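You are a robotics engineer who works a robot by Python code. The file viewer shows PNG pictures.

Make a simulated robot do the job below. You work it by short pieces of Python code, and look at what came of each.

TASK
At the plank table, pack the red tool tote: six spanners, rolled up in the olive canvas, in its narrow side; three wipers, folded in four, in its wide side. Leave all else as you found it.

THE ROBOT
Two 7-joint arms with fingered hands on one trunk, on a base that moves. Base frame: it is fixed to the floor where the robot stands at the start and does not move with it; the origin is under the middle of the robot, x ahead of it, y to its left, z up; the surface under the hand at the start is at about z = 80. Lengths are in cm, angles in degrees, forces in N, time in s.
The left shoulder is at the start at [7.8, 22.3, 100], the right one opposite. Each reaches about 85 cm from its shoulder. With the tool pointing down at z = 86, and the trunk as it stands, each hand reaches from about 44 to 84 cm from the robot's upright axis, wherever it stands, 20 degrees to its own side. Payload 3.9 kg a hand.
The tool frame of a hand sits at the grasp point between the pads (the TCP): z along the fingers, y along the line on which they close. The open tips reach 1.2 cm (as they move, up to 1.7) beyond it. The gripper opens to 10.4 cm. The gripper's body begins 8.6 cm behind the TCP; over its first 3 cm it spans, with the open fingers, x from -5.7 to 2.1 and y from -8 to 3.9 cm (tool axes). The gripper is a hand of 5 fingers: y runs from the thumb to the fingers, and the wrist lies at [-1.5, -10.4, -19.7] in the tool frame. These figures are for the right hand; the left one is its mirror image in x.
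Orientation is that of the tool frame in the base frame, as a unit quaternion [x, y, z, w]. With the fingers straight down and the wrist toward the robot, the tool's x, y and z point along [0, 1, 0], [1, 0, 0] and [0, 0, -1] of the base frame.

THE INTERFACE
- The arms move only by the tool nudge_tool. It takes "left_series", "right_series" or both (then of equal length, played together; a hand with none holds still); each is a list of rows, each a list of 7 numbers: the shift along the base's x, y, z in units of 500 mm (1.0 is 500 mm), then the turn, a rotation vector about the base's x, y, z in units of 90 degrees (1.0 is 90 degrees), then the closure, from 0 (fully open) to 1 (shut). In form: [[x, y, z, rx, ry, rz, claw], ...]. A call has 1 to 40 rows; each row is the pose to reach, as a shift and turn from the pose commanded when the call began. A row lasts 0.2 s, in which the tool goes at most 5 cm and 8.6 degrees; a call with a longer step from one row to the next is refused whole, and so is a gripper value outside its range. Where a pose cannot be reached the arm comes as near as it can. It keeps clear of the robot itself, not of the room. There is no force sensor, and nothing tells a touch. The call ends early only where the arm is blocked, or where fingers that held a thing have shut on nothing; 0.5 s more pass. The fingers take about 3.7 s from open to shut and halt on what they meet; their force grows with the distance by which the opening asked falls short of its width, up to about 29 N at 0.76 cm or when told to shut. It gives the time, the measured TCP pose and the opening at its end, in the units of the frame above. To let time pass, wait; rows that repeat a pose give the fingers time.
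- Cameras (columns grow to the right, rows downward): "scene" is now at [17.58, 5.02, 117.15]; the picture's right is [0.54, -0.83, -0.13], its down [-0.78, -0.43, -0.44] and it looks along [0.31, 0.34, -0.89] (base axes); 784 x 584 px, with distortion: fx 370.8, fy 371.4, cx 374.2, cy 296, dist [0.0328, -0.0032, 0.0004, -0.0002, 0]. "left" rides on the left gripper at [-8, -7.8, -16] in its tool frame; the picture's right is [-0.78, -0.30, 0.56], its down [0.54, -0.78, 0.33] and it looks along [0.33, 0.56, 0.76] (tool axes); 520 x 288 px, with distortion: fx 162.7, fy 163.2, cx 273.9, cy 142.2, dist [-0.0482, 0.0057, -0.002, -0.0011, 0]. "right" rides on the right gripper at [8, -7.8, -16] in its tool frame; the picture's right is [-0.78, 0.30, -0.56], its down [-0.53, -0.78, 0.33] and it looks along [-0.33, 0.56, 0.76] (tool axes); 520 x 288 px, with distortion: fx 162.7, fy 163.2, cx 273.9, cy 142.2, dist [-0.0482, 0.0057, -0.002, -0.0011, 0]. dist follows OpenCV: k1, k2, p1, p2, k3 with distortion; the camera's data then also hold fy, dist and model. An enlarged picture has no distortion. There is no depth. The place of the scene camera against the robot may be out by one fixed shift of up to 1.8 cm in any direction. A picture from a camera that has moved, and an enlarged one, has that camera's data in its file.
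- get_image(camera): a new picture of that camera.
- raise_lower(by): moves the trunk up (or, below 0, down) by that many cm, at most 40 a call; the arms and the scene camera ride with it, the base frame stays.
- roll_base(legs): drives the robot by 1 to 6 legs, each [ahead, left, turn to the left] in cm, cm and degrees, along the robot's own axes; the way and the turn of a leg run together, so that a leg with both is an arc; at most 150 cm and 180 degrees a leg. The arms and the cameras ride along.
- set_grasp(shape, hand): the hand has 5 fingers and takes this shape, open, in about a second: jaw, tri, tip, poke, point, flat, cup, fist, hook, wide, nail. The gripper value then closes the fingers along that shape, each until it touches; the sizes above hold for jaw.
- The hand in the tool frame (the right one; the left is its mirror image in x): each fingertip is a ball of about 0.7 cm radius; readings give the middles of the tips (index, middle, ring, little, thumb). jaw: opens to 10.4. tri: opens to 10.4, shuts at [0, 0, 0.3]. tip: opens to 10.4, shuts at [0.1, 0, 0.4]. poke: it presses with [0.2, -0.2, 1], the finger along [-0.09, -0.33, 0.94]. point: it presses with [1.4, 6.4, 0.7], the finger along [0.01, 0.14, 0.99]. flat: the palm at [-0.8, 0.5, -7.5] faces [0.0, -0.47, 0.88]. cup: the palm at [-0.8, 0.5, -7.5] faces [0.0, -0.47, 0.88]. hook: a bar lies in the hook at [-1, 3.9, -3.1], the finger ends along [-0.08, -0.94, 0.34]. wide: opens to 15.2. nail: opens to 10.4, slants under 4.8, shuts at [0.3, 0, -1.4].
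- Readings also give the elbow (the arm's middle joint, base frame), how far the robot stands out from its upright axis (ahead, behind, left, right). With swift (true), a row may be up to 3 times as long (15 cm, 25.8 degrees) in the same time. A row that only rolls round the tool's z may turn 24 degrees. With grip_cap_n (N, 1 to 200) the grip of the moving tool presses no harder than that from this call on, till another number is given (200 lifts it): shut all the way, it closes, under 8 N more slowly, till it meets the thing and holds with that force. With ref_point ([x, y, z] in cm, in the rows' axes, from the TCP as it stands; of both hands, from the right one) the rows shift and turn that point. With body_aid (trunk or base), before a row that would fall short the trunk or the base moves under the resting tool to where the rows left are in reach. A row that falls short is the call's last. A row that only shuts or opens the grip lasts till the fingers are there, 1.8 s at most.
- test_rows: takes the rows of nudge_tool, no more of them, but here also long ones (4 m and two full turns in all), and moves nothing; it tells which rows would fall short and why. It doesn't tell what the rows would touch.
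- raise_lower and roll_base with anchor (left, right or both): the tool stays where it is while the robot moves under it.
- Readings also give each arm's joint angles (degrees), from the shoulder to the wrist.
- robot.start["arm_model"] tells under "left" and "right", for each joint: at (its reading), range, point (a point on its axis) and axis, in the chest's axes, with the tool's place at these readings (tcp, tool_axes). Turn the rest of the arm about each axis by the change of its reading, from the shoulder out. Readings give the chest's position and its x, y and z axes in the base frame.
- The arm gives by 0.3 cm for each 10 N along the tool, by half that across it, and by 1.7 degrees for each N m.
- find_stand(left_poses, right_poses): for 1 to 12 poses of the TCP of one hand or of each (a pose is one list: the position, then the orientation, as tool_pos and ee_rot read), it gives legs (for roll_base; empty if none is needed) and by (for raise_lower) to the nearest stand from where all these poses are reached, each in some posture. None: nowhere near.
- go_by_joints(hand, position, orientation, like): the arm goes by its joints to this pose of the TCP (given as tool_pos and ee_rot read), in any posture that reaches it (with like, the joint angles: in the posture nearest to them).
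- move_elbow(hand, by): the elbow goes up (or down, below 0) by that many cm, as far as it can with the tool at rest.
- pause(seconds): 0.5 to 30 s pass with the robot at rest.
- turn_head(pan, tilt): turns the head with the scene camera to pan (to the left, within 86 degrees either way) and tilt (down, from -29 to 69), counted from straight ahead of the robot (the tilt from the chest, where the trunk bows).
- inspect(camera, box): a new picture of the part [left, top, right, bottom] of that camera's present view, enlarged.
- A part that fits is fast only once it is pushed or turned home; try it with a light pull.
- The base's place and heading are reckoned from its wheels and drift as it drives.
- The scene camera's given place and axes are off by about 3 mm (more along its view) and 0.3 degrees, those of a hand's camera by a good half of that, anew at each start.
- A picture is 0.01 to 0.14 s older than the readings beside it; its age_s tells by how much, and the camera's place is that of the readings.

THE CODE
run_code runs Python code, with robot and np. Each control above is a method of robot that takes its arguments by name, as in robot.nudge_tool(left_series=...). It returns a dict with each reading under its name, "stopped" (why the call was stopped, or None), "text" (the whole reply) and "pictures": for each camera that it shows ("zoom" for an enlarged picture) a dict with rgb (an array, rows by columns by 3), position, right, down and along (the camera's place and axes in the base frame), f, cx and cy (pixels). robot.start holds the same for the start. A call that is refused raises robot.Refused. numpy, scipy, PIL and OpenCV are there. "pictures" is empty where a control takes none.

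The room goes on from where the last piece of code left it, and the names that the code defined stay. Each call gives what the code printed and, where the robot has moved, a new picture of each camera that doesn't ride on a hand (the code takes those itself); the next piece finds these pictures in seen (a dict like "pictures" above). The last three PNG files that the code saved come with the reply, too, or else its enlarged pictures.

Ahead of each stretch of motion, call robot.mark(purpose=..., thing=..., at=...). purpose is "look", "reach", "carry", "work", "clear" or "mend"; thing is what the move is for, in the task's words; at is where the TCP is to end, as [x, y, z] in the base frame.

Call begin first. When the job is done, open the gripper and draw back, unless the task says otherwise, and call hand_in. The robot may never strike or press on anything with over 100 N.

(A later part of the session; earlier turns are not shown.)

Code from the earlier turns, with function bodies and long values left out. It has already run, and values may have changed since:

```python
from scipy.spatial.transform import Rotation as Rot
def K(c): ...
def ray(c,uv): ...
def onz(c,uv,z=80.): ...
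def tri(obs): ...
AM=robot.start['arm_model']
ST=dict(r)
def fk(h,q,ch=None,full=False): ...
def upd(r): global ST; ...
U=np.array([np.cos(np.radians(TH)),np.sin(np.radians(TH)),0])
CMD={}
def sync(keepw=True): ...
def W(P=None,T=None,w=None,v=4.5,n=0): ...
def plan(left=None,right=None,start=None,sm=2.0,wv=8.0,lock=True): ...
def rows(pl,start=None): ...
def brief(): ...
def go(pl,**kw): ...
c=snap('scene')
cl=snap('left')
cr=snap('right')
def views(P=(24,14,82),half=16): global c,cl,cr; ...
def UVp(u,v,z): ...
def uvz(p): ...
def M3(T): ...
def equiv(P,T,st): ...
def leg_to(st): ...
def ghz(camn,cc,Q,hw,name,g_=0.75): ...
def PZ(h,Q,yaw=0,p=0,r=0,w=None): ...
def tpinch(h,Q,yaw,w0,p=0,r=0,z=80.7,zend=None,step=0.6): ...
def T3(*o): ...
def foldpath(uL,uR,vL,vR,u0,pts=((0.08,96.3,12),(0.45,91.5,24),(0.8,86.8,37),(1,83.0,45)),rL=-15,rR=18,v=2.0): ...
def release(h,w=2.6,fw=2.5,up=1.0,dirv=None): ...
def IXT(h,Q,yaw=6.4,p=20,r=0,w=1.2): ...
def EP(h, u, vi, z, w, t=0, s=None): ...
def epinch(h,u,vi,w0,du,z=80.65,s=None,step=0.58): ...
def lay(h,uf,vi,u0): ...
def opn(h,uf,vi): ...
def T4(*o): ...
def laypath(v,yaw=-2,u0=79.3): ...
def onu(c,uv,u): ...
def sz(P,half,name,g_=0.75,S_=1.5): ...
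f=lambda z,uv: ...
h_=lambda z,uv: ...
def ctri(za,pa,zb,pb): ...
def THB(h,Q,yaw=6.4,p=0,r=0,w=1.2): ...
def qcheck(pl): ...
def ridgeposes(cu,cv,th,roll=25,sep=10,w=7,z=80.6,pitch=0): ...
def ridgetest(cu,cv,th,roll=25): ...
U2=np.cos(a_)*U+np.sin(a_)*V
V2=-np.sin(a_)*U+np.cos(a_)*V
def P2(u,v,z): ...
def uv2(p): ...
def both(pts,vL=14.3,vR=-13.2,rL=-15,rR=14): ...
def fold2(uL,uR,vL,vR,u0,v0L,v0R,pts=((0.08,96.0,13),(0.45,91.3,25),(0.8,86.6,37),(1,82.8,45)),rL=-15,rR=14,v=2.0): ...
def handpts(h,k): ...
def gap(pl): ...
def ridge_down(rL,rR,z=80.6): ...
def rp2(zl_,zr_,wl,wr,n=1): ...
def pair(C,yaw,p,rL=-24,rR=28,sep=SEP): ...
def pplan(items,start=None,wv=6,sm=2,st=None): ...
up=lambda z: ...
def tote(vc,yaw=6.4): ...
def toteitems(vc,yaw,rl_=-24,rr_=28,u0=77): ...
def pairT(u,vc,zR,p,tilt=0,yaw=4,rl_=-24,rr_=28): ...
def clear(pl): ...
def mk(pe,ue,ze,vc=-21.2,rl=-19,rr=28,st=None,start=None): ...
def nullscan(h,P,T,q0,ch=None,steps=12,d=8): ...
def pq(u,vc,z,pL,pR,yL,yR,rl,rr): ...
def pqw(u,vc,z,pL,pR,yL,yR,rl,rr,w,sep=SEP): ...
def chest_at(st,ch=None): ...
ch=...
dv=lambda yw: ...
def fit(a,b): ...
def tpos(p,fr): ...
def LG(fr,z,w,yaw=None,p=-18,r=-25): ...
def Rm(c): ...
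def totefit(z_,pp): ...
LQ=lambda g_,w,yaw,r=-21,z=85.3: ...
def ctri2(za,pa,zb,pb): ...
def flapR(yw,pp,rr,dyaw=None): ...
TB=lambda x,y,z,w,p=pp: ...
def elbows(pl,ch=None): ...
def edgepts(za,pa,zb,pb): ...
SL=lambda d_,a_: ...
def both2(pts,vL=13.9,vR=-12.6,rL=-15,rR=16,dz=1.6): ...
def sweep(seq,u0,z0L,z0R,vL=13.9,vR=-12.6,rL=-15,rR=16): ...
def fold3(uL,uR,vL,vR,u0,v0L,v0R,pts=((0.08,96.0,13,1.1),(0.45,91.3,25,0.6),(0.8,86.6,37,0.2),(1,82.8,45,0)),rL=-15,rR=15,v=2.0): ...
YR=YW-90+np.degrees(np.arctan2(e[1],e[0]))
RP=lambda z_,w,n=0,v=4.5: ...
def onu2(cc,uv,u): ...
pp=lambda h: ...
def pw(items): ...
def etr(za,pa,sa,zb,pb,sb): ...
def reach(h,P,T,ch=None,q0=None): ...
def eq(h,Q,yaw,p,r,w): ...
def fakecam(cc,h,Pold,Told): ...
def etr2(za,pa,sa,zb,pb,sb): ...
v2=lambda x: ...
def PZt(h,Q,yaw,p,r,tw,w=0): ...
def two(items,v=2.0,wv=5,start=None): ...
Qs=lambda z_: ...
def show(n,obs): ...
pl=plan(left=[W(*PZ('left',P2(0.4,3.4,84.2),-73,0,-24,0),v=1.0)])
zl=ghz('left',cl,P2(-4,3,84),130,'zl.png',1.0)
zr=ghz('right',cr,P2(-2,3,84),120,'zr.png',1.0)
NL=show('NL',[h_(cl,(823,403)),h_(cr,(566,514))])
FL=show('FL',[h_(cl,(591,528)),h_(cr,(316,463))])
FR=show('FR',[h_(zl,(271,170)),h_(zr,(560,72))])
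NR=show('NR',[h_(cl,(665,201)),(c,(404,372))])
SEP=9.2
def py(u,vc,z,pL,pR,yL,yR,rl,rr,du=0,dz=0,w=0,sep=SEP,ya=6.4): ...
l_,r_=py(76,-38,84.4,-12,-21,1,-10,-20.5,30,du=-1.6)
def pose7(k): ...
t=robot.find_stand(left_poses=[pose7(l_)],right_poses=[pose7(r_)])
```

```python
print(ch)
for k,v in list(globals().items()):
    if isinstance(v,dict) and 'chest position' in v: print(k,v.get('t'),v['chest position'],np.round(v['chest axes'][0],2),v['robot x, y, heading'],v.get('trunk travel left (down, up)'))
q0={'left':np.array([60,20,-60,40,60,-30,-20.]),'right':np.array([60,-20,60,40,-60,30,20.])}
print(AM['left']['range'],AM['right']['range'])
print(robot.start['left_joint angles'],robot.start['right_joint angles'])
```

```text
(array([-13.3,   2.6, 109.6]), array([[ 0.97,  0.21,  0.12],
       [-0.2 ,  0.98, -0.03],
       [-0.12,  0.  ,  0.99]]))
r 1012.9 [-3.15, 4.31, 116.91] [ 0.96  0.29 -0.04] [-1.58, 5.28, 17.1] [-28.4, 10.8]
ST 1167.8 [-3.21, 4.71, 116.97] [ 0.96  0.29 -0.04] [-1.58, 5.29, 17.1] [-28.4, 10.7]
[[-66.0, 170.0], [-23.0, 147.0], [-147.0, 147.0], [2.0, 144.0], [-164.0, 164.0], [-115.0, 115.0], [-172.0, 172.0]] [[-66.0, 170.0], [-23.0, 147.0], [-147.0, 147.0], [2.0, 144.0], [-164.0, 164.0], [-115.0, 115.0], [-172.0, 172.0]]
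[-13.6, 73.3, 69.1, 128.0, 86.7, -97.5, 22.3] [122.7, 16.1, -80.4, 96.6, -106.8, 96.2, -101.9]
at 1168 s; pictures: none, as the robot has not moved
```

```python
def chm(st,z=109.6,pit=7,off=0.5):
    Rz=Rot.from_euler('z',st[2],degrees=True).as_matrix()
    return np.array([st[0],st[1],z])+Rz@np.array([off,0,0]),Rz@Rot.from_euler('y',pit,degrees=True).as_matrix()
def ext(h,k,chs):
    q=np.array(ST[h+'_joint angles'],float)
    _,_,pts,_=fk(h,q,chs,True)
    sh=pts[1]; wr=k[0]+M3(k[1])@np.array([-1.5*(1 if h=='right' else -1),-10.4,-19.7])
    return round(float(np.linalg.norm(wr-sh)),1)
for h in('left','right'):
    q=np.array(ST[h+'_joint angles'],float); q[3]=4; _,_,pts,_=fk(h,q,None,True); print(h,np.round(np.linalg.norm(pts-pts[1],axis=1),1))
l0,r0=pq(74.3,-21.1,86,-12,-21,1,-10,-20.5,34); cs=chm((-0.5,2.7,-4.5)); print('red',ext('left',l0,cs),ext('right',r0,cs))
for st in [(-0.3,2,-4),(-0.3,-1,-8),(-0.3,-1,-12),(-0.3,-1,-16),(-0.3,-1,-20),(-0.3,-1,-25)]:
    for (yL,yR,pL,pR) in [(1,-10,-12,-21),(-8,-14,-16,-22),(-12,-18,-20,-26)]:
        l_,r_=py(75.8,-37.8,84.4,pL,pR,yL,yR,-20.5,32,du=-1.6); cs=chm(st)
        print(st,(yL,yR,pL,pR),ext('left',l_,cs),ext('right',r_,cs),gap({'left':[l_],'right':[r_]}))
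```

```text
left [ 6.9  0.   9.8 32.8 42.6 63.1 64.1]
right [ 6.9  0.   9.8 32.8 42.6 63.1 61. ]
red 61.7 58.8
(-0.3, 2, -4) (1, -10, -12, -21) 71.7 66.2 [0.6]
(-0.3, 2, -4) (-8, -14, -16, -22) 70.9 65.1 [1.5]
(-0.3, 2, -4) (-12, -18, -20, -26) 70.3 63.8 [1.4]
(-0.3, -1, -8) (1, -10, -12, -21) 68.5 66.7 [0.6]
(-0.3, -1, -8) (-8, -14, -16, -22) 67.8 65.7 [1.5]
(-0.3, -1, -8) (-12, -18, -20, -26) 67.3 64.4 [1.4]
(-0.3, -1, -12) (1, -10, -12, -21) 67.0 68.2 [0.6]
(-0.3, -1, -12) (-8, -14, -16, -22) 66.3 67.2 [1.5]
(-0.3, -1, -12) (-12, -18, -20, -26) 65.7 65.9 [1.4]
(-0.3, -1, -16) (1, -10, -12, -21) 65.5 69.7 [0.6]
(-0.3, -1, -16) (-8, -14, -16, -22) 64.8 68.7 [1.5]
(-0.3, -1, -16) (-12, -18, -20, -26) 64.2 67.5 [1.4]
(-0.3, -1, -20) (1, -10, -12, -21) 63.9 71.3 [0.6]
(-0.3, -1, -20) (-8, -14, -16, -22) 63.2 70.3 [1.5]
(-0.3, -1, -20) (-12, -18, -20, -26) 62.7 69.0 [1.4]
(-0.3, -1, -25) (1, -10, -12, -21) 62.0 73.3 [0.6]
(-0.3, -1, -25) (-8, -14, -16, -22) 61.3 72.2 [1.5]
(-0.3, -1, -25) (-12, -18, -20, -26) 60.7 71.0 [1.4]
at 1168 s; pictures: none, as the robot has not moved
```

```python
def tst(l_,r_,st):
    pl={}
    for h,k in (('left',l_),('right',r_)):
        if k is None: continue
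        P,T=equiv(k[0],k[1],st); pl[h]=[[P,M3(T),0]]
    t=robot.test_rows(**rows(pl)); return ' / '.join(l for l in t['text'].split('\n') if 'fingertips' not in l)[:520]
print(robot.find_stand(left_poses=[pose7(l0)],right_poses=[pose7(r0)])['text'])
for (yL,yR,pL,pR) in [(-8,-14,-16,-22),(-12,-18,-24,-30)]:
    l_,r_=py(75.8,-37.8,84.4,pL,pR,yL,yR,-21,32,du=-1.6)
    print(robot.find_stand(left_poses=[pose7(l_)],right_poses=[pose7(r_)])['text'].replace('\n',' '))
    print('L',tst(l_,None,(-0.3,-1,-13))); print('R',tst(None,r_,(-0.3,-1,-13)))
```

```text
legs: [[15.0, -7.5, 0.0], [0.0, 0.0, -15.0]]
by: 0.0
legs: None by: None
L left hand would fall short: row 1 (row 1: the arm would meet the other arm; short by 13.1 cm and 35.0 degrees; the last pose is in reach with the trunk moved by -25.0 cm; with body_aid the robot looks for a place from which the rows are in reach)
R right hand would fall short: row 1 (row 1: the arm is stretched; short by 7.8 cm and 15.0 degrees; the last pose is in reach with the trunk moved by -25.0 cm; with body_aid the robot looks for a place from which the rows are in reach)
legs: None by: None
L left hand would fall short: row 1 (row 1: the arm would meet the other arm; short by 12.1 cm and 32.0 degrees; the last pose is in reach with the trunk moved by -20.0 cm; with body_aid the robot looks for a place from which the rows are in reach)
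R right hand would fall short: row 1 (row 1: joint 3, 5 at its end (1 is at the shoulder); short by 14.3 cm and 26.0 degrees; the last pose is in reach with the trunk moved by -20.0 cm; with body_aid the robot looks for a place from which the rows are in reach)
at 1168 s; pictures: scene
```

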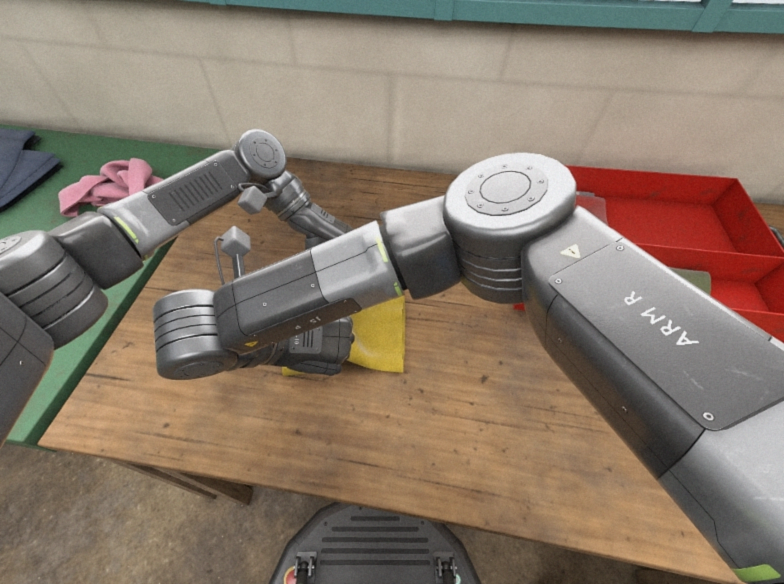

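```python
def pairD(C,yaw,p,rL=-22,rR=30,dz=-1.5,sep=9.2):
    a=np.radians(yaw); lf=np.array([-np.sin(a),np.cos(a),0]); C=np.array(C,float); d=lf*np.sqrt(sep**2-dz**2)/2+up(dz/2)
    return PZ('left',C+d,yaw,p,rL,0),PZ('right',C-d,yaw,p,rR,0)
Cr=(pp('left')+pp('right'))/2; Cr[2]=0; Cr=Cr-0.6*V2
it=[(pairD(Cr+up(88.5),YR+3,0),1.6),(pairD(Cr+up(96.5),YR+14,0),2.2)]
pl=pplan(it); print(qcheck(pl),min(gap(pl)),elbows(pl))
pl2=pplan(it+[(pairD(UVp(50,13,101),-30,-5,-23,29),3),(pairD(UVp(54,9,103),8,-12,-24,28),3),(pairD(UVp(58,9,106),20,-16,-24,28),3)]); print(qcheck(pl2),min(gap(pl2)),elbows(pl2))
if qcheck(pl)=='OK':
    robot.mark(purpose='work',thing='yellow wiper, second fold: lift it by its middle line',at=[float(x) for x in pl['right'][-1][0]])
    go(pl); views(); brief()
    C_=(pp('left')+pp('right'))/2
    zl=ghz('left',cl,C_-up(6),130,'zl.png',0.9); zr=ghz('right',cr,C_-up(6),130,'zr.png',0.9)
```

```text
OK 2.8 {'left': ([19.0, 46.0, 105.0], [77, 32, -70, 77, 112, -78, -29], np.float64(0.0)), 'right': ([33.0, 4.0, 114.0], [105, -10, -105, 104, -101, 113, 18], np.float64(0.0))}
OK 2.7 {'left': ([19.0, 46.0, 105.0], [88, 25, -79, 99, 39, -66, 88], np.float64(0.0)), 'right': ([33.0, 4.0, 114.0], [125, 42, -129, 102, -121, 21, -88], np.float64(0.0))}
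t 1169.9 rows 8 wall 11
left [41.75, 25.54, 96.08] ypr [-60.48  -0.03 -22.07] w 0.93 q [78.1, 31.9, -71.2, 77.9, 112.6, -77.3, -28.6] elb [16.3, 50.2, 110.3] err [ 0.04 -0.01  0.01]
right [33.58, 20.98, 97.54] ypr [-60.53  -0.03  29.7 ] w 0.65 q [103.6, -9.3, -102.9, 104.3, -102.2, 115.3, 17.2] elb [35.0, 0.4, 122.5] err [ 0.05  0.03 -0.01]
at 1171 s; pictures: scene, h.png, zl.png, zr.png
```

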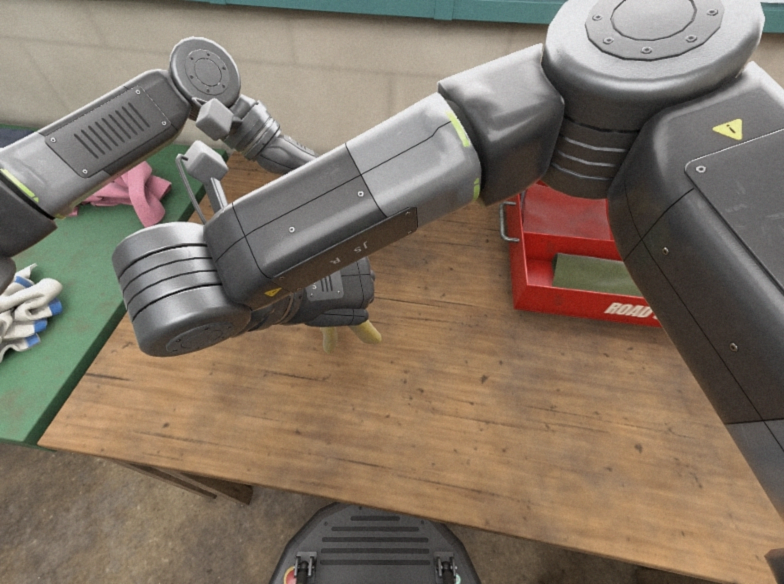

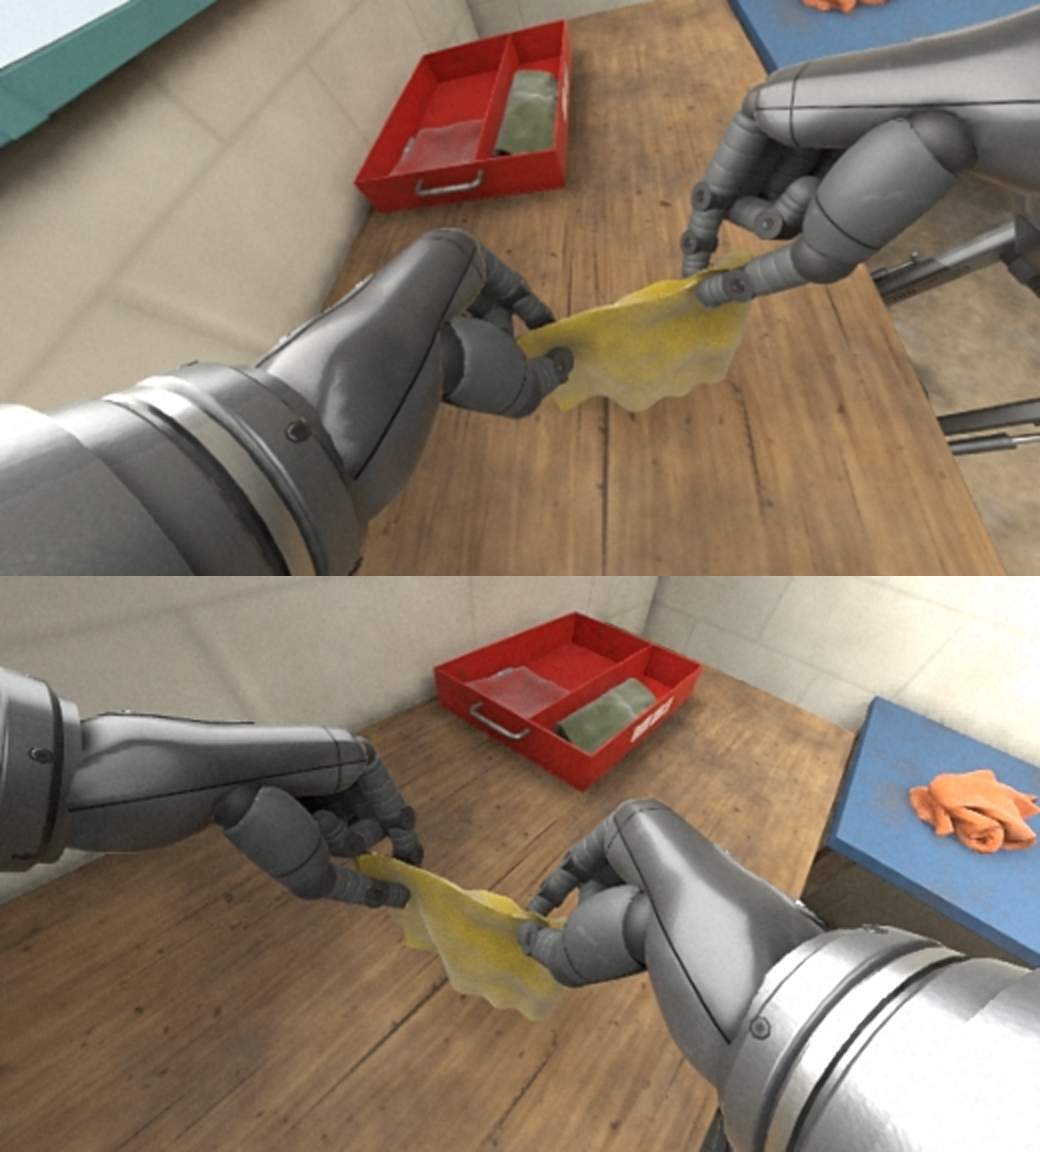

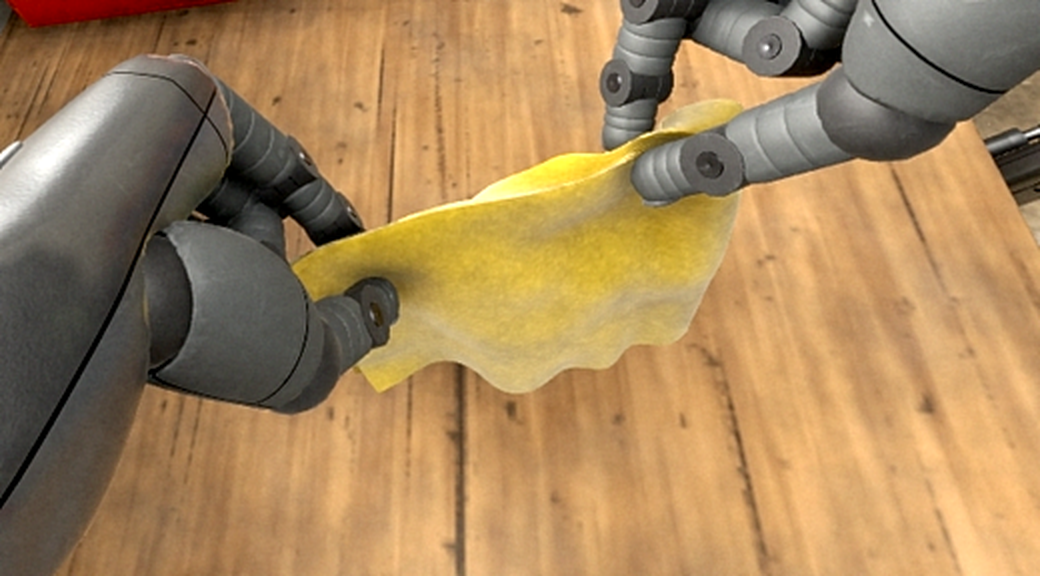

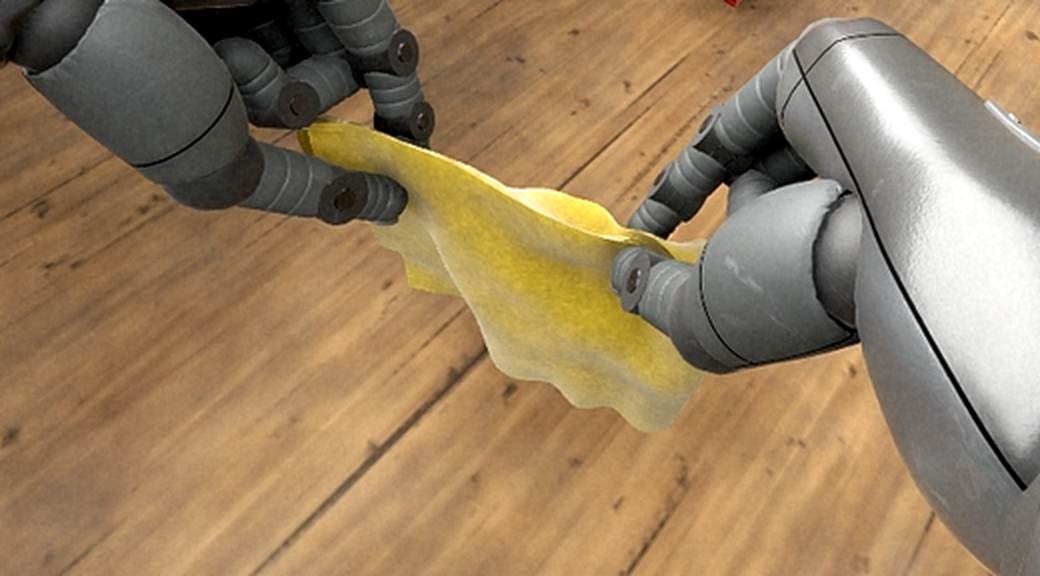

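```python
it=[(pairD(UVp(50,13,101),-30,-5,-23,29,sep=9.3),3),(pairD(UVp(54,9,103),8,-12,-24,28,sep=9.3),3),(pairD(UVp(58,9,106),20,-16,-24,28,sep=9.3),3)]
pl=pplan(it); s_=qcheck(pl); print(s_,min(gap(pl)),elbows(pl))
if s_=='OK':
    robot.mark(purpose='carry',thing='yellow wiper, folded in four, to the wide side of the tote',at=[float(x) for x in UVp(55.5,-25,106)])
    go(pl); brief()
    if ST['right_grip_width']>0.4 and ST['left_grip_width']>0.6:
        r=upd(robot.roll_base(legs=[leg_to((-0.3,2,-4))])); print(r['stopped'],ST['robot x, y, heading']); sync(); CMD['left'][2]=0; CMD['right'][2]=0
    views(); brief(); print(uvz(pp('left')),uvz(pp('right')))
    zs=sz(UVp(66,-28,84),26,'s.png',0.85)
```

```text
OK 2.8 {'left': ([16.0, 50.0, 110.0], [89, 25, -80, 99, 39, -66, 89], np.float64(0.0)), 'right': ([35.0, -0.0, 123.0], [125, 43, -128, 102, -121, 21, -89], np.float64(0.0))}
t 1175.2 rows 16 wall 21
left [54.94, 19.87, 105.49] ypr [ 19.77 -16.05 -23.85] w 0.92 q [88.5, 25.5, -80.3, 99.5, 39.1, -65.6, 88.9] elb [19.5, 47.6, 115.1] err [ 0.01  0.04 -0.07]
right [58.17, 10.85, 107.03] ypr [ 19.78 -15.87  28.15] w 0.65 q [121.2, 44.7, -123.0, 102.4, -119.2, 24.4, -93.2] elb [34.3, -30.2, 127.7] err [-0.01 -0.06 -0.02]
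None [-0.36, 1.55, -4.8]
left [57.67, -5.12, 105.53] ypr [ -1.71 -15.99 -23.84] w 0.92 q [88.5, 25.5, -80.3, 99.5, 39.2, -65.6, 88.9] elb [34.8, 33.6, 115.2] err [0. 0. 0.]
right [57.37, -14.62, 107.04] ypr [ -1.57 -15.95  28.07] w 0.66 q [121.2, 44.5, -122.9, 102.4, -119.2, 24.4, -93.1] elb [20.1, -44.2, 127.7] err [0. 0. 0.]
[ 56.81 -11.67 105.22] [ 55.49 -20.77 106.74]
at 1178 s; pictures: scene, h.png, s.png
```

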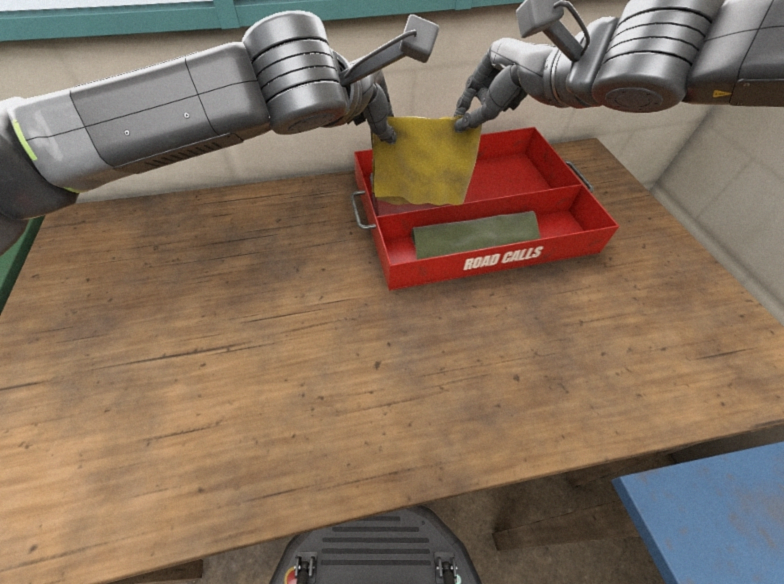

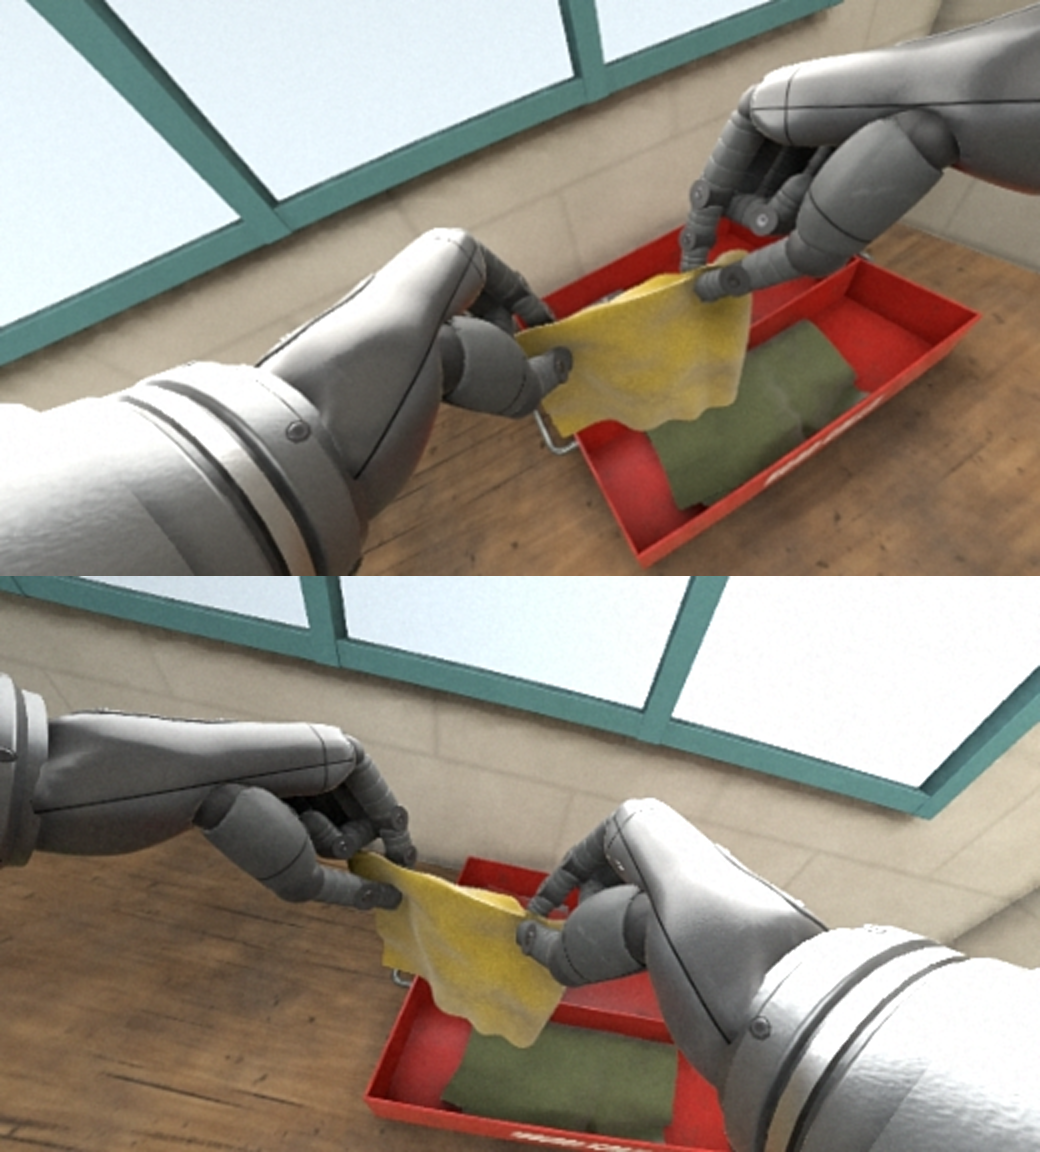

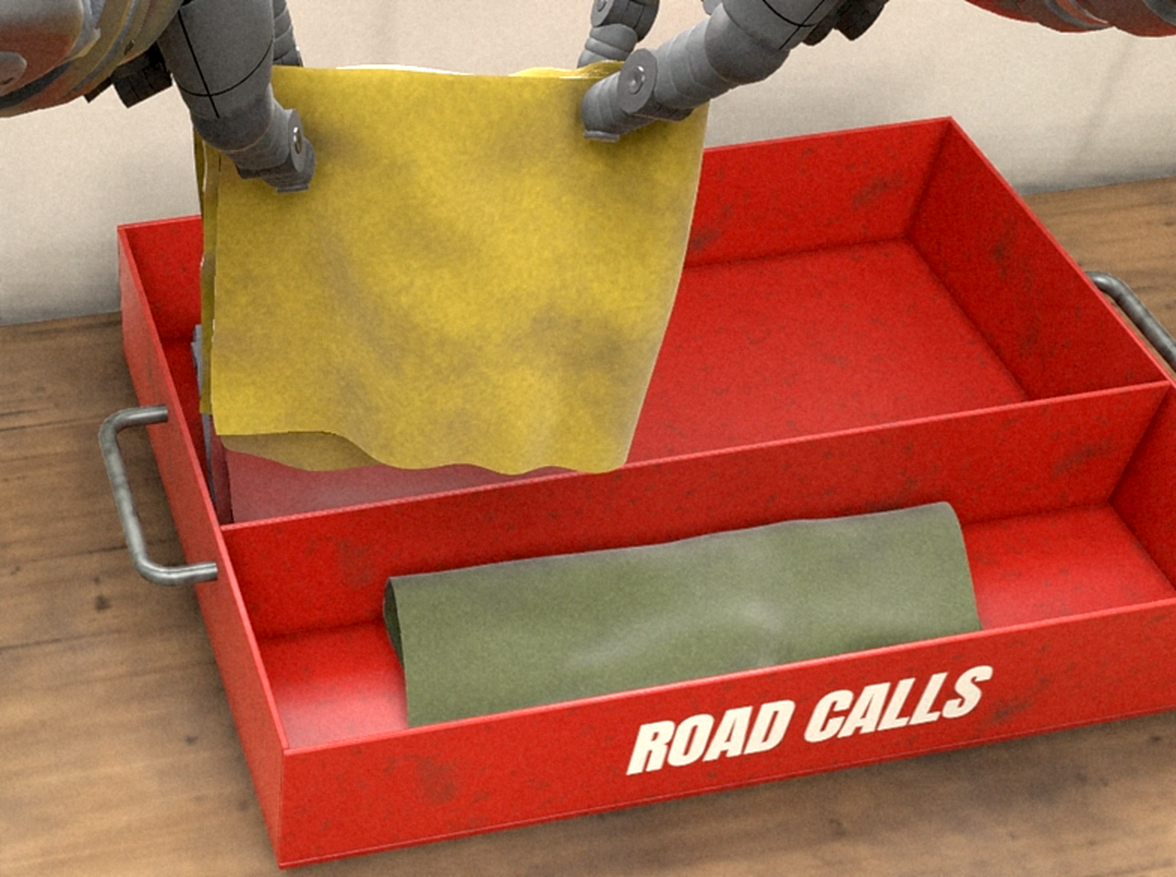

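```python
totefit(zs,dict(NL=(284,749),FL=(118,226),FR=(950,118),DL=(222,526),DR=(1168,385)))
def shw(n,obs):
    P,e=tri(obs); print(n,uvz(P),np.round(e,2)); return P
shw('tote NL',[f(zs,(284,749)),h_(cl,(641,561)),h_(cr,(367,522))])
shw('tote DL',[f(zs,(222,526)),h_(cr,(416,402))])
shw('tote FL',[f(zs,(118,226)),h_(cr,(468,282))])
shw('tote DR',[f(zs,(1168,385)),h_(cl,(857,259))])
shw('hem left corner',[f(zs,(216,435)),h_(cl,(561,439)),h_(cr,(384,389))])
shw('hem right corner',[f(zs,(622,470)),h_(cl,(735,402))])
shw('crest right',[f(zs,(712,70)),h_(cl,(752,254))])
print('hem'); etr(zs,[(330,433),(410,469),(470,463),(520,474)],1.5,cl,[(561,439),(590,425),(612,420),(630,428),(650,432),(670,421),(690,420),(705,408),(735,402)],2)
for uv in [(230,450),(310,470),(370,466)]:
    d=ray(zs,np.array(uv)/1.5)[0]; p=np.array(zs['position']); print(uv,[uvz(p+d*((u_-p@U)/(d@U))).tolist() for u_ in (56.5,57.5,58.5)])
```

```text
[[48.9, -10.3], [81.5, -9.6], [82.4, -51.4], [60.7, -10.4], [61.4, -51.6]] turn 1.0 centre off [0.78 0.7 ] grip pt [ 60.94 -20.38] err 0.29
tote NL [ 48.51 -10.4   87.06] [0.21 0.18 0.19]
tote DL [ 59.75 -10.25  87.6 ] [0.08 0.08]
tote FL [80.95 -9.58 87.01] [0.17 0.17]
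tote DR [ 61.89 -52.07  86.3 ] [0.04 0.04]
hem left corner [56.63 -9.2  94.83] [0.14 0.19 0.07]
hem right corner [ 52.67 -22.56  94.28] [0.23 0.23]
crest right [ 54.54 -23.49 107.33] [0.11 0.11]
hem
(330, 433) [ 56.05 -13.25  94.73] 0.01
(410, 469) [ 53.81 -15.54  94.63] 0.0
(470, 463) [ 53.46 -17.55  94.84] 0.01
(520, 474) [ 53.37 -19.39  94.13] 0.0
(230, 450) [[56.5, -9.81, 94.17], [57.5, -10.02, 93.32], [58.5, -10.23, 92.46]]
(310, 470) [[56.5, -12.74, 92.79], [57.5, -13.01, 91.9], [58.5, -13.28, 91.02]]
(370, 466) [[56.5, -14.96, 92.6], [57.5, -15.28, 91.71], [58.5, -15.59, 90.82]]
at 1178 s; pictures: none, as the robot has not moved
```

```python
SEP=9.3; vc=-21.2
def pY(u,z,pL,pR,yL,yR,rl,rr,ang,w=0,sep=None,v_=None):
    a=np.radians(ang)
    return py(u,vc if v_ is None else v_,z,pL,pR,yL,yR,rl,rr,du=-1.5*np.sin(a),dz=-1.5*np.cos(a),w=w,sep=sep or SEP,ya=6.5)
pl=pplan([(pY(55.5,106.3,-20,-20,5,5,-24,28,0),2)]); s_=qcheck(pl); print(s_,min(gap(pl)),elbows(pl))
if s_=='OK':
    robot.mark(purpose='carry',thing='yellow wiper, folded in four, onto the stack in the wide side',at=[float(x) for x in UVp(76.5,-25.8,87.4)])
    go(pl)
    r=upd(robot.raise_lower(by=-7)); print(r['stopped']); sync(); CMD['left'][2]=0; CMD['right'][2]=0
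    views(); brief(); print(uvz(pp('left')),uvz(pp('right')),ST['chest position'],ST['chest axes'])
    it=[(pY(57,98.2,-20,-20,4,4,-24,28,0),1.6),(pY(59.5,97,-20,-20,4,4,-24,28,0),1.6),(pY(62.3,94.8,-19,-19,4,4,-24,28,12),1.6),(pY(66,91.6,-16,-16,4,4,-23,28,48),1.6),
        (pY(69.3,89.4,-13,-16,3,-1,-19,30,72),1.5),(pY(72.5,88.1,-12,-19,2,-6,-20,32,82),1.4),(pY(75.8,87.4,-12,-21,1,-9,-21,33,85),1.2)]
    plY=pplan(it); print(len(plY['left']),qcheck(plY),gap(plY),clear(plY),elbows(plY))
    zs=sz(UVp(62,-22,88),22,'s.png',0.85)
```

```text
OK 3.2 {'left': ([36.0, 30.0, 115.0], [89, 15, -82, 97, 29, -75, 99], np.float64(0.0)), 'right': ([20.0, -44.0, 128.0], [127, 47, -136, 97, -86, 7, -131], np.float64(0.0))}
t 1179.7 rows 5 wall 9
None
left [56.79, -10.31, 99.04] ypr [  4.72 -20.01 -24.05] w 0.92 q [63.5, 1.3, -46.8, 101.3, 5.5, -89.8, 67.0] elb [33.7, 20.5, 92.8] err [0. 0. 0.]
right [57.83, -19.69, 100.5] ypr [  4.66 -19.73  28.22] w 0.66 q [90.0, 57.4, -75.5, 102.5, -106.0, 38.1, -134.0] elb [18.9, -48.9, 107.8] err [0. 0. 0.]
[ 55.39 -16.72  98.74] [ 55.38 -25.85 100.21] [-0.04, 1.48, 109.87] [[0.9902, -0.081, -0.1138], [0.0817, 0.9967, 0.0016], [0.1133, -0.0109, 0.9935]]
19 OK [3.3, 3.3, 3.3, 3.3, 3.3, 3.2, 3.2, 3.1, 3.0, 2.7, 2.2, 1.7, 1.3, 1.2, 1.2, 1.3, 1.3, 1.4, 1.4] {'lleft': 3.4, 'ldiv': 4.8, 'lfar': 4.6, 'rfar': 3.3} {'left': ([34.0, 21.0, 92.0], [78, -7, -42, 33, 24, -46, 44], np.float64(0.0)), 'right': ([32.0, -32.0, 102.0], [81, 18, -74, 37, -92, 20, -163], np.float64(0.0))}
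at 1182 s; pictures: scene, h.png, s.png
```

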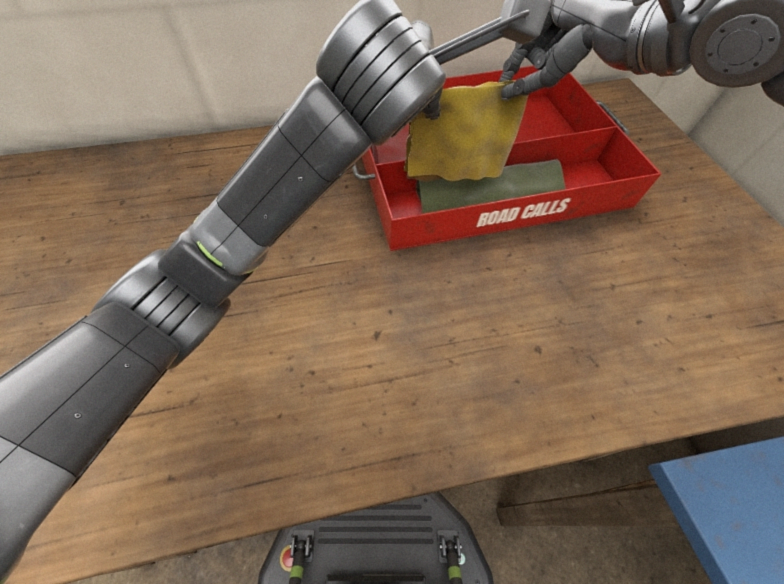

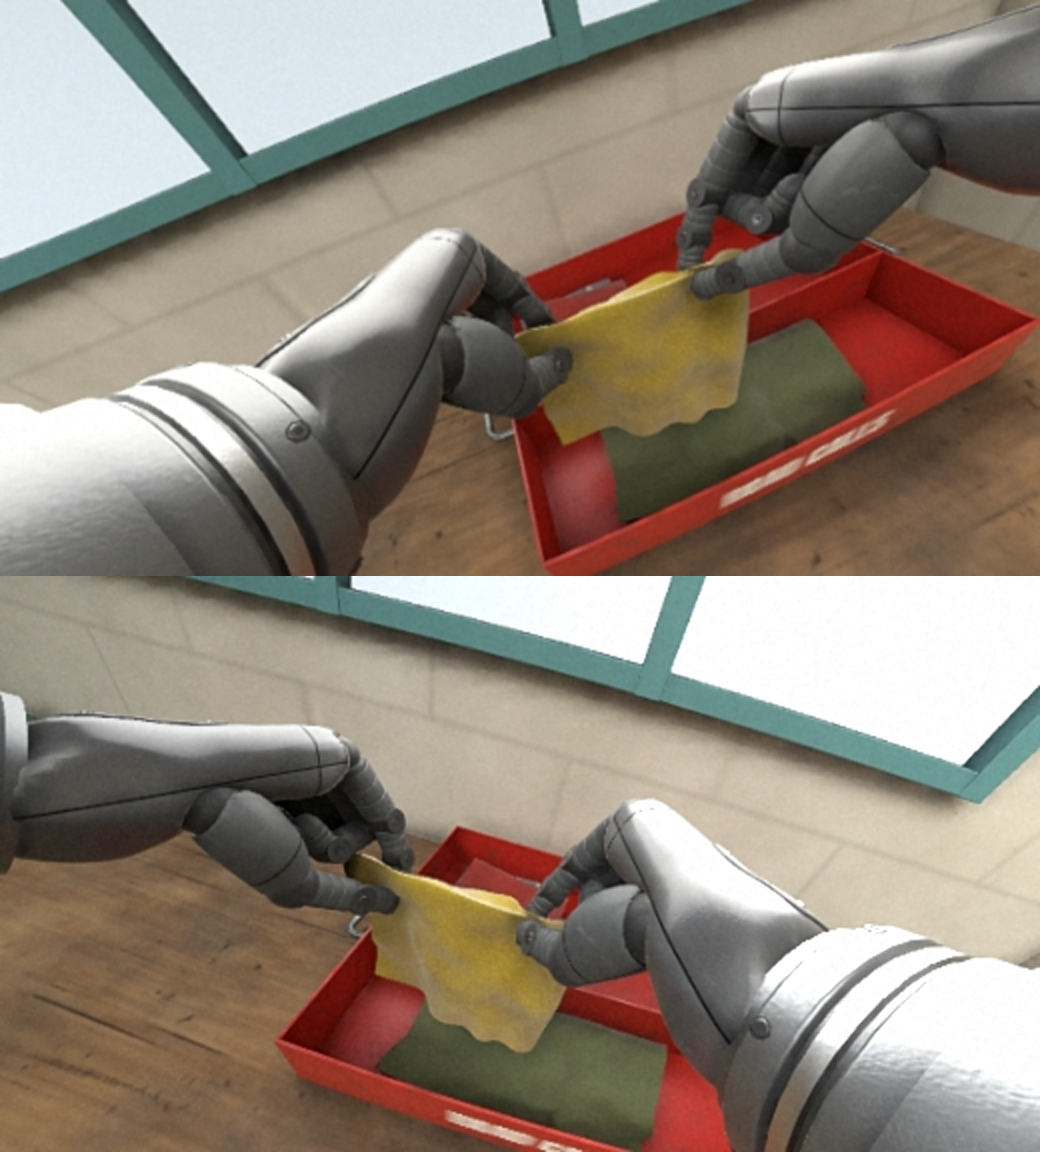

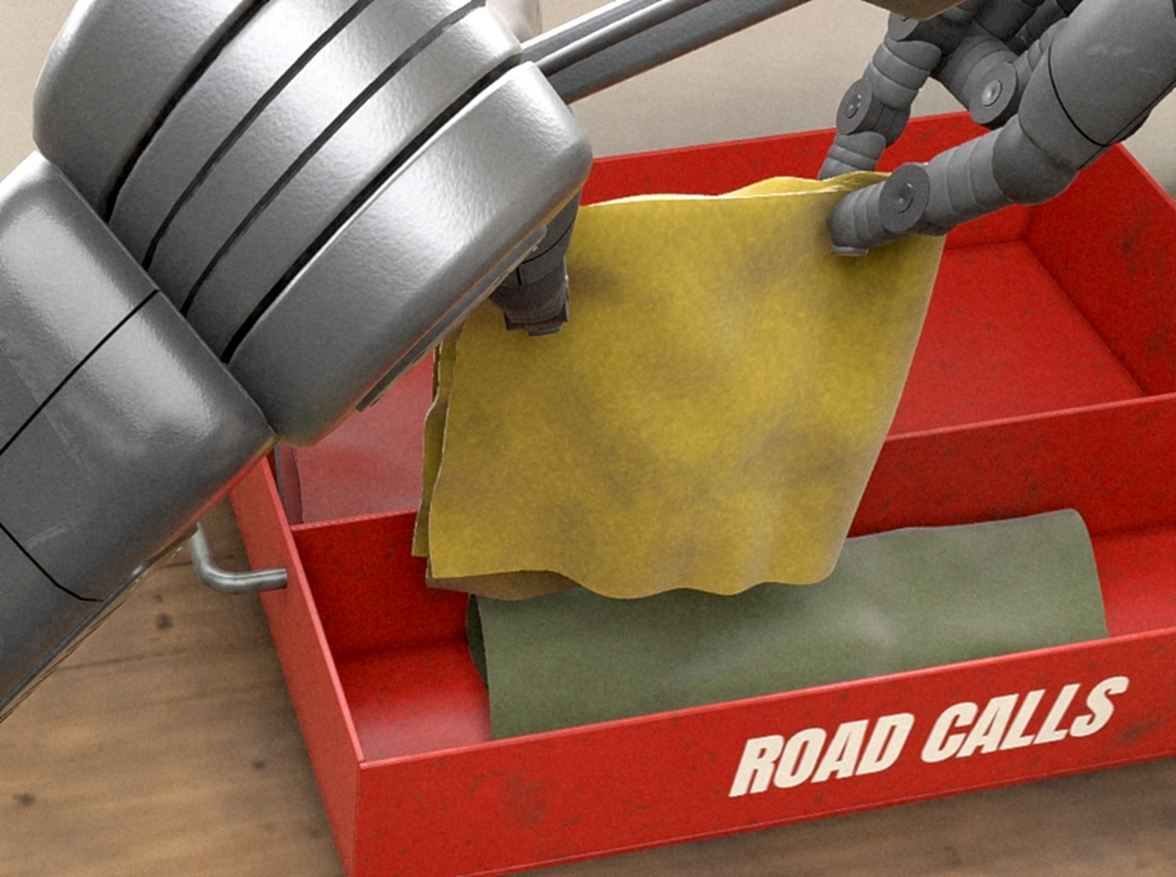

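```python
robot.mark(purpose='carry',thing='yellow wiper, folded in four, onto the stack in the wide side',at=[float(x) for x in plY['right'][-1][0]])
go(plY); views(); brief(); print(uvz(pp('left')),uvz(pp('right')))
zl=ghz('left',cl,UVp(70,-21,85),130,'zl.png',0.9); zr=ghz('right',cr,UVp(70,-21,85),130,'zr.png',0.9)
```

```text
t 1187.1 rows 19 wall 52
left [76.51, -8.0, 87.45] ypr [  1.37 -12.21 -21.04] w 0.92 q [80.6, -4.1, -56.6, 34.3, 33.1, -44.5, 50.6] elb [36.8, 17.0, 101.7] err [ 0.15  0.02 -0.2 ]
right [78.97, -17.34, 87.67] ypr [ -8.59 -21.37  32.79] w 0.66 q [81.1, 18.5, -73.0, 38.2, -92.3, 20.5, -164.1] elb [31.8, -31.9, 101.7] err [ 0.15 -0.07 -0.07]
[ 75.04 -16.61  87.33] [ 76.56 -25.79  87.47]
at 1189 s; pictures: scene, h.png, zl.png, zr.png
```

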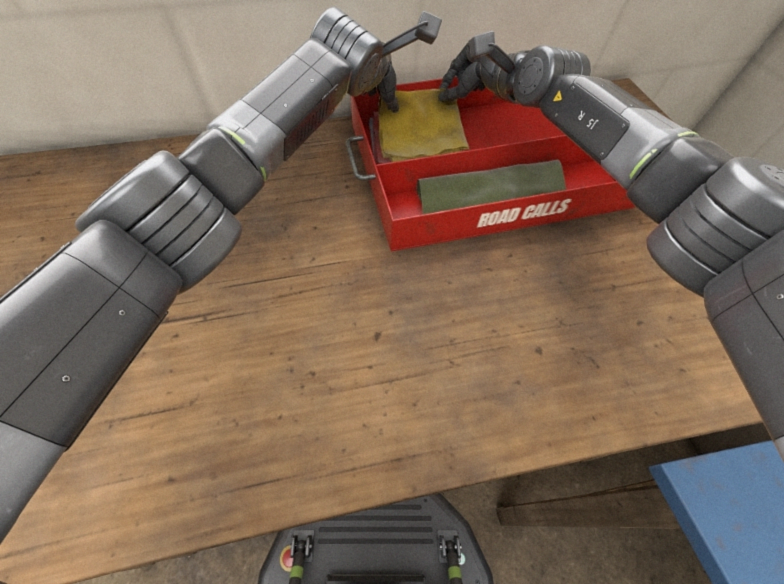

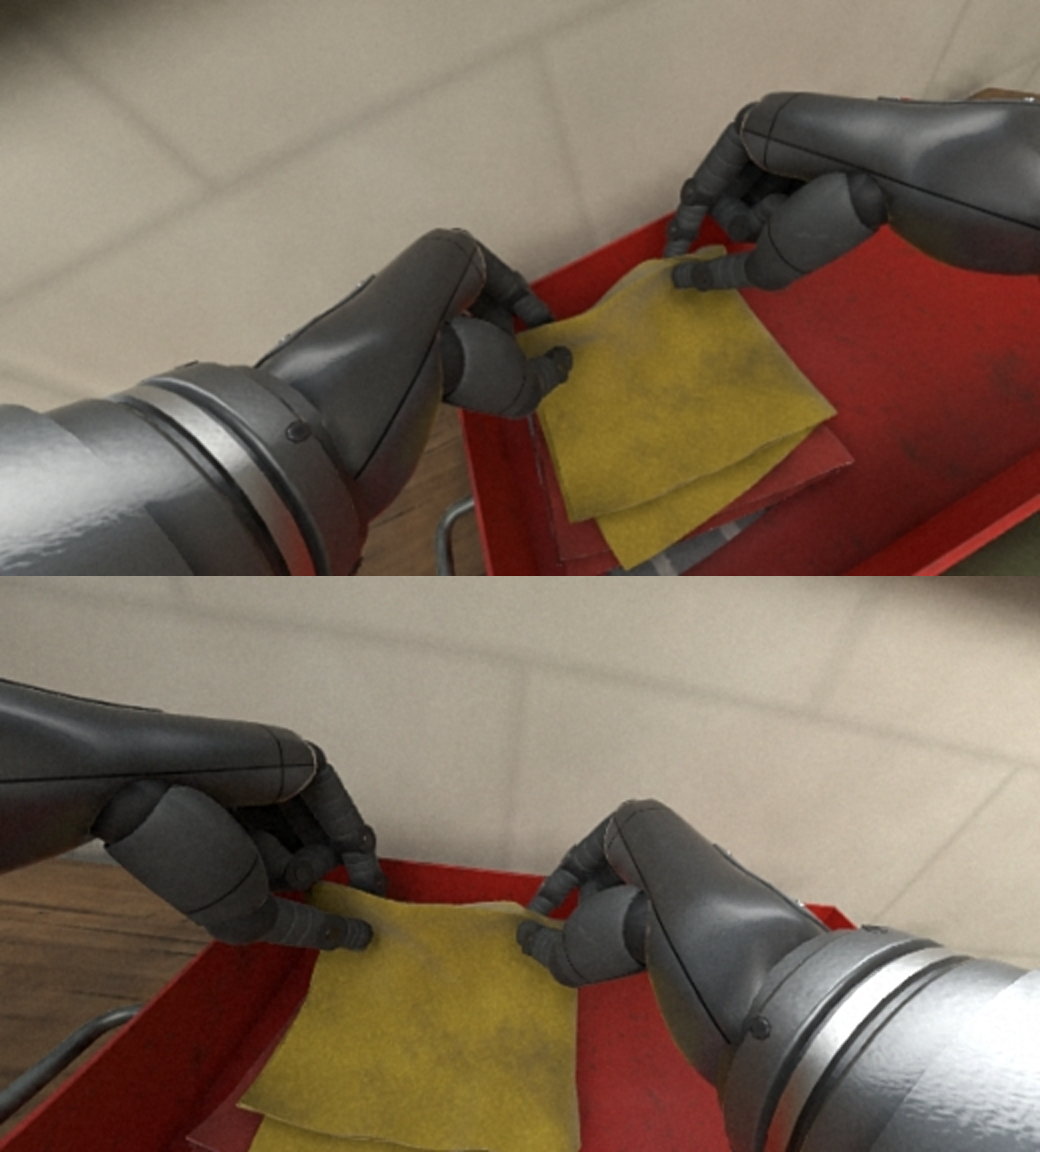

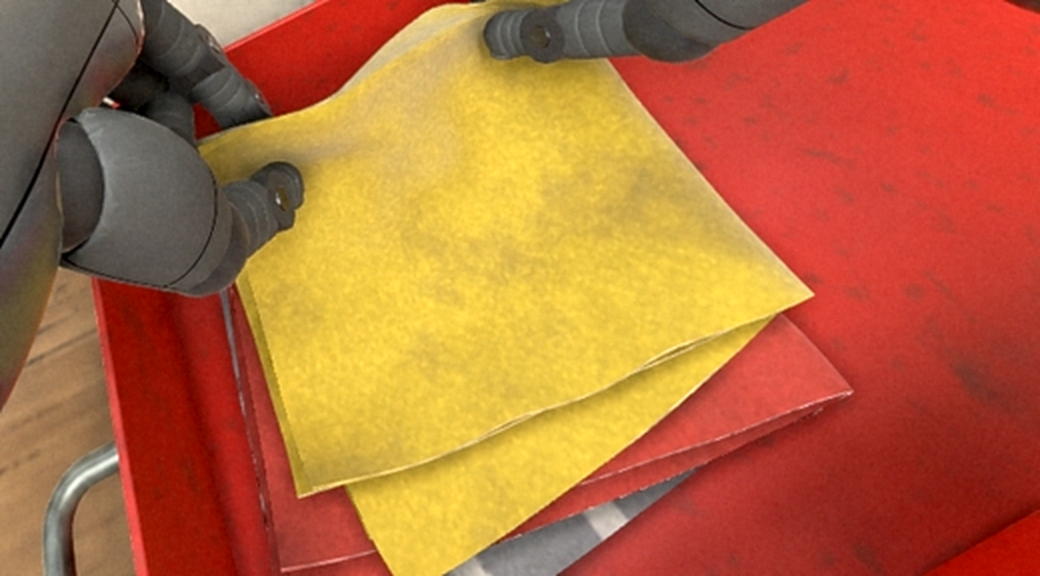

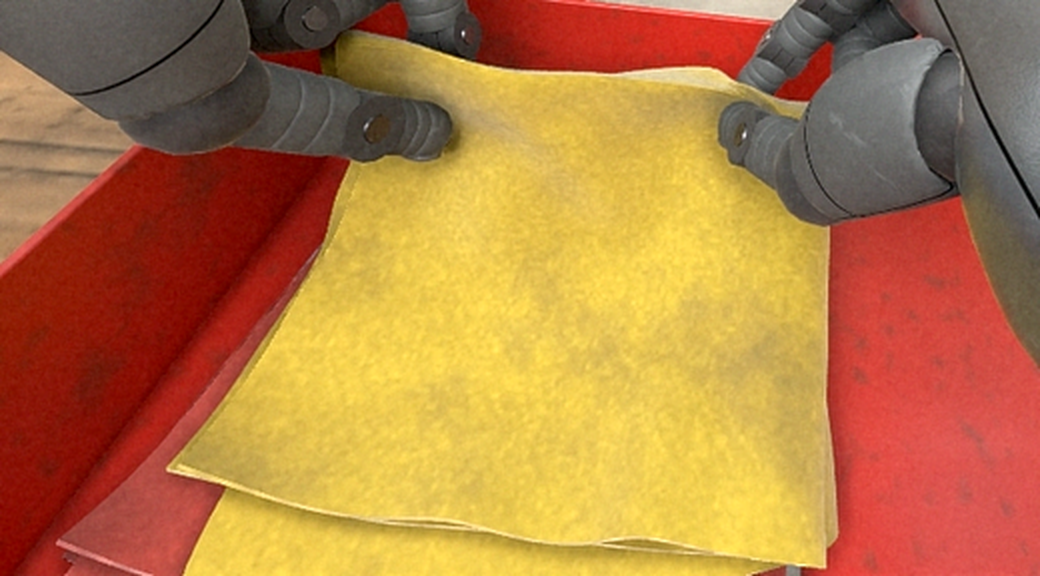

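```python
zs=sz(UVp(70,-21,85),15,'s.png',0.85)
shw('top L',[h_(zl,(299,497)),h_(zr,(167,468))]); shw('top R',[h_(zl,(815,294)),h_(zr,(826,568))]); shw('red L',[h_(zl,(282,570)),h_(zr,(57,545))])
print('bottom L',[uvz(onz(cl,np.array((626,571))/2,z_)).tolist() for z_ in (82.5,83,83.5)])
rel=[(pY(76.0,86.7,-12,-21,1,-9,-21,33,85,w=1.6),1.0),(pY(76.9,86.5,-12,-21,1,-9,-21,33,85,w=3.6),1.0),(pY(77.2,88.8,-14,-22,1,-9,-21,33,85,w=3.6),1.2),(pY(76,93,-20,-26,1,-9,-21,33,85,w=3.6,sep=SEP+2),2),(pY(69,98,-26,-30,1,-9,-21,33,85,w=3.6,sep=SEP+10,v_=vc-2),3)]
plR=pw(rel); print(len(plR['left']),qcheck(plR),gap(plR),clear(plR),elbows(plR))
```

```text
top L [ 67.59 -13.16  82.9 ] [0.01 0.01]
top R [ 66.4  -28.49  82.81] [0.01 0.01]
red L [ 66.26 -12.14  82.96] [0.03 0.03]
bottom L [[64.74, -14.92, 82.5], [64.71, -14.98, 83.0], [64.69, -15.03, 83.5]]
17 row 8: joint 7 at its end (1 is at the shoulder) short by 0.3 cm and 0.0 degrees [1.4, 1.4, 1.4, 1.4, 1.4, 1.4, 1.4, 1.4, 1.4, 1.6, 2.2, 3.1, 4.7, 6.8, 8.9, 10.4, 11.0] {'lleft': 2.6, 'lfar': 1.9, 'lwall': 3.4, 'rfar': 1.1, 'rwall': 3.0} {'left': ([37.0, 27.0, 99.0], [76, 13, -58, 81, 18, -63, 68], np.float64(0.0)), 'right': ([33.0, -30.0, 101.0], [85, 42, -74, 70, -112, 21, -139], np.float64(0.2))}
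at 1192 s; pictures: scene, s.png
```

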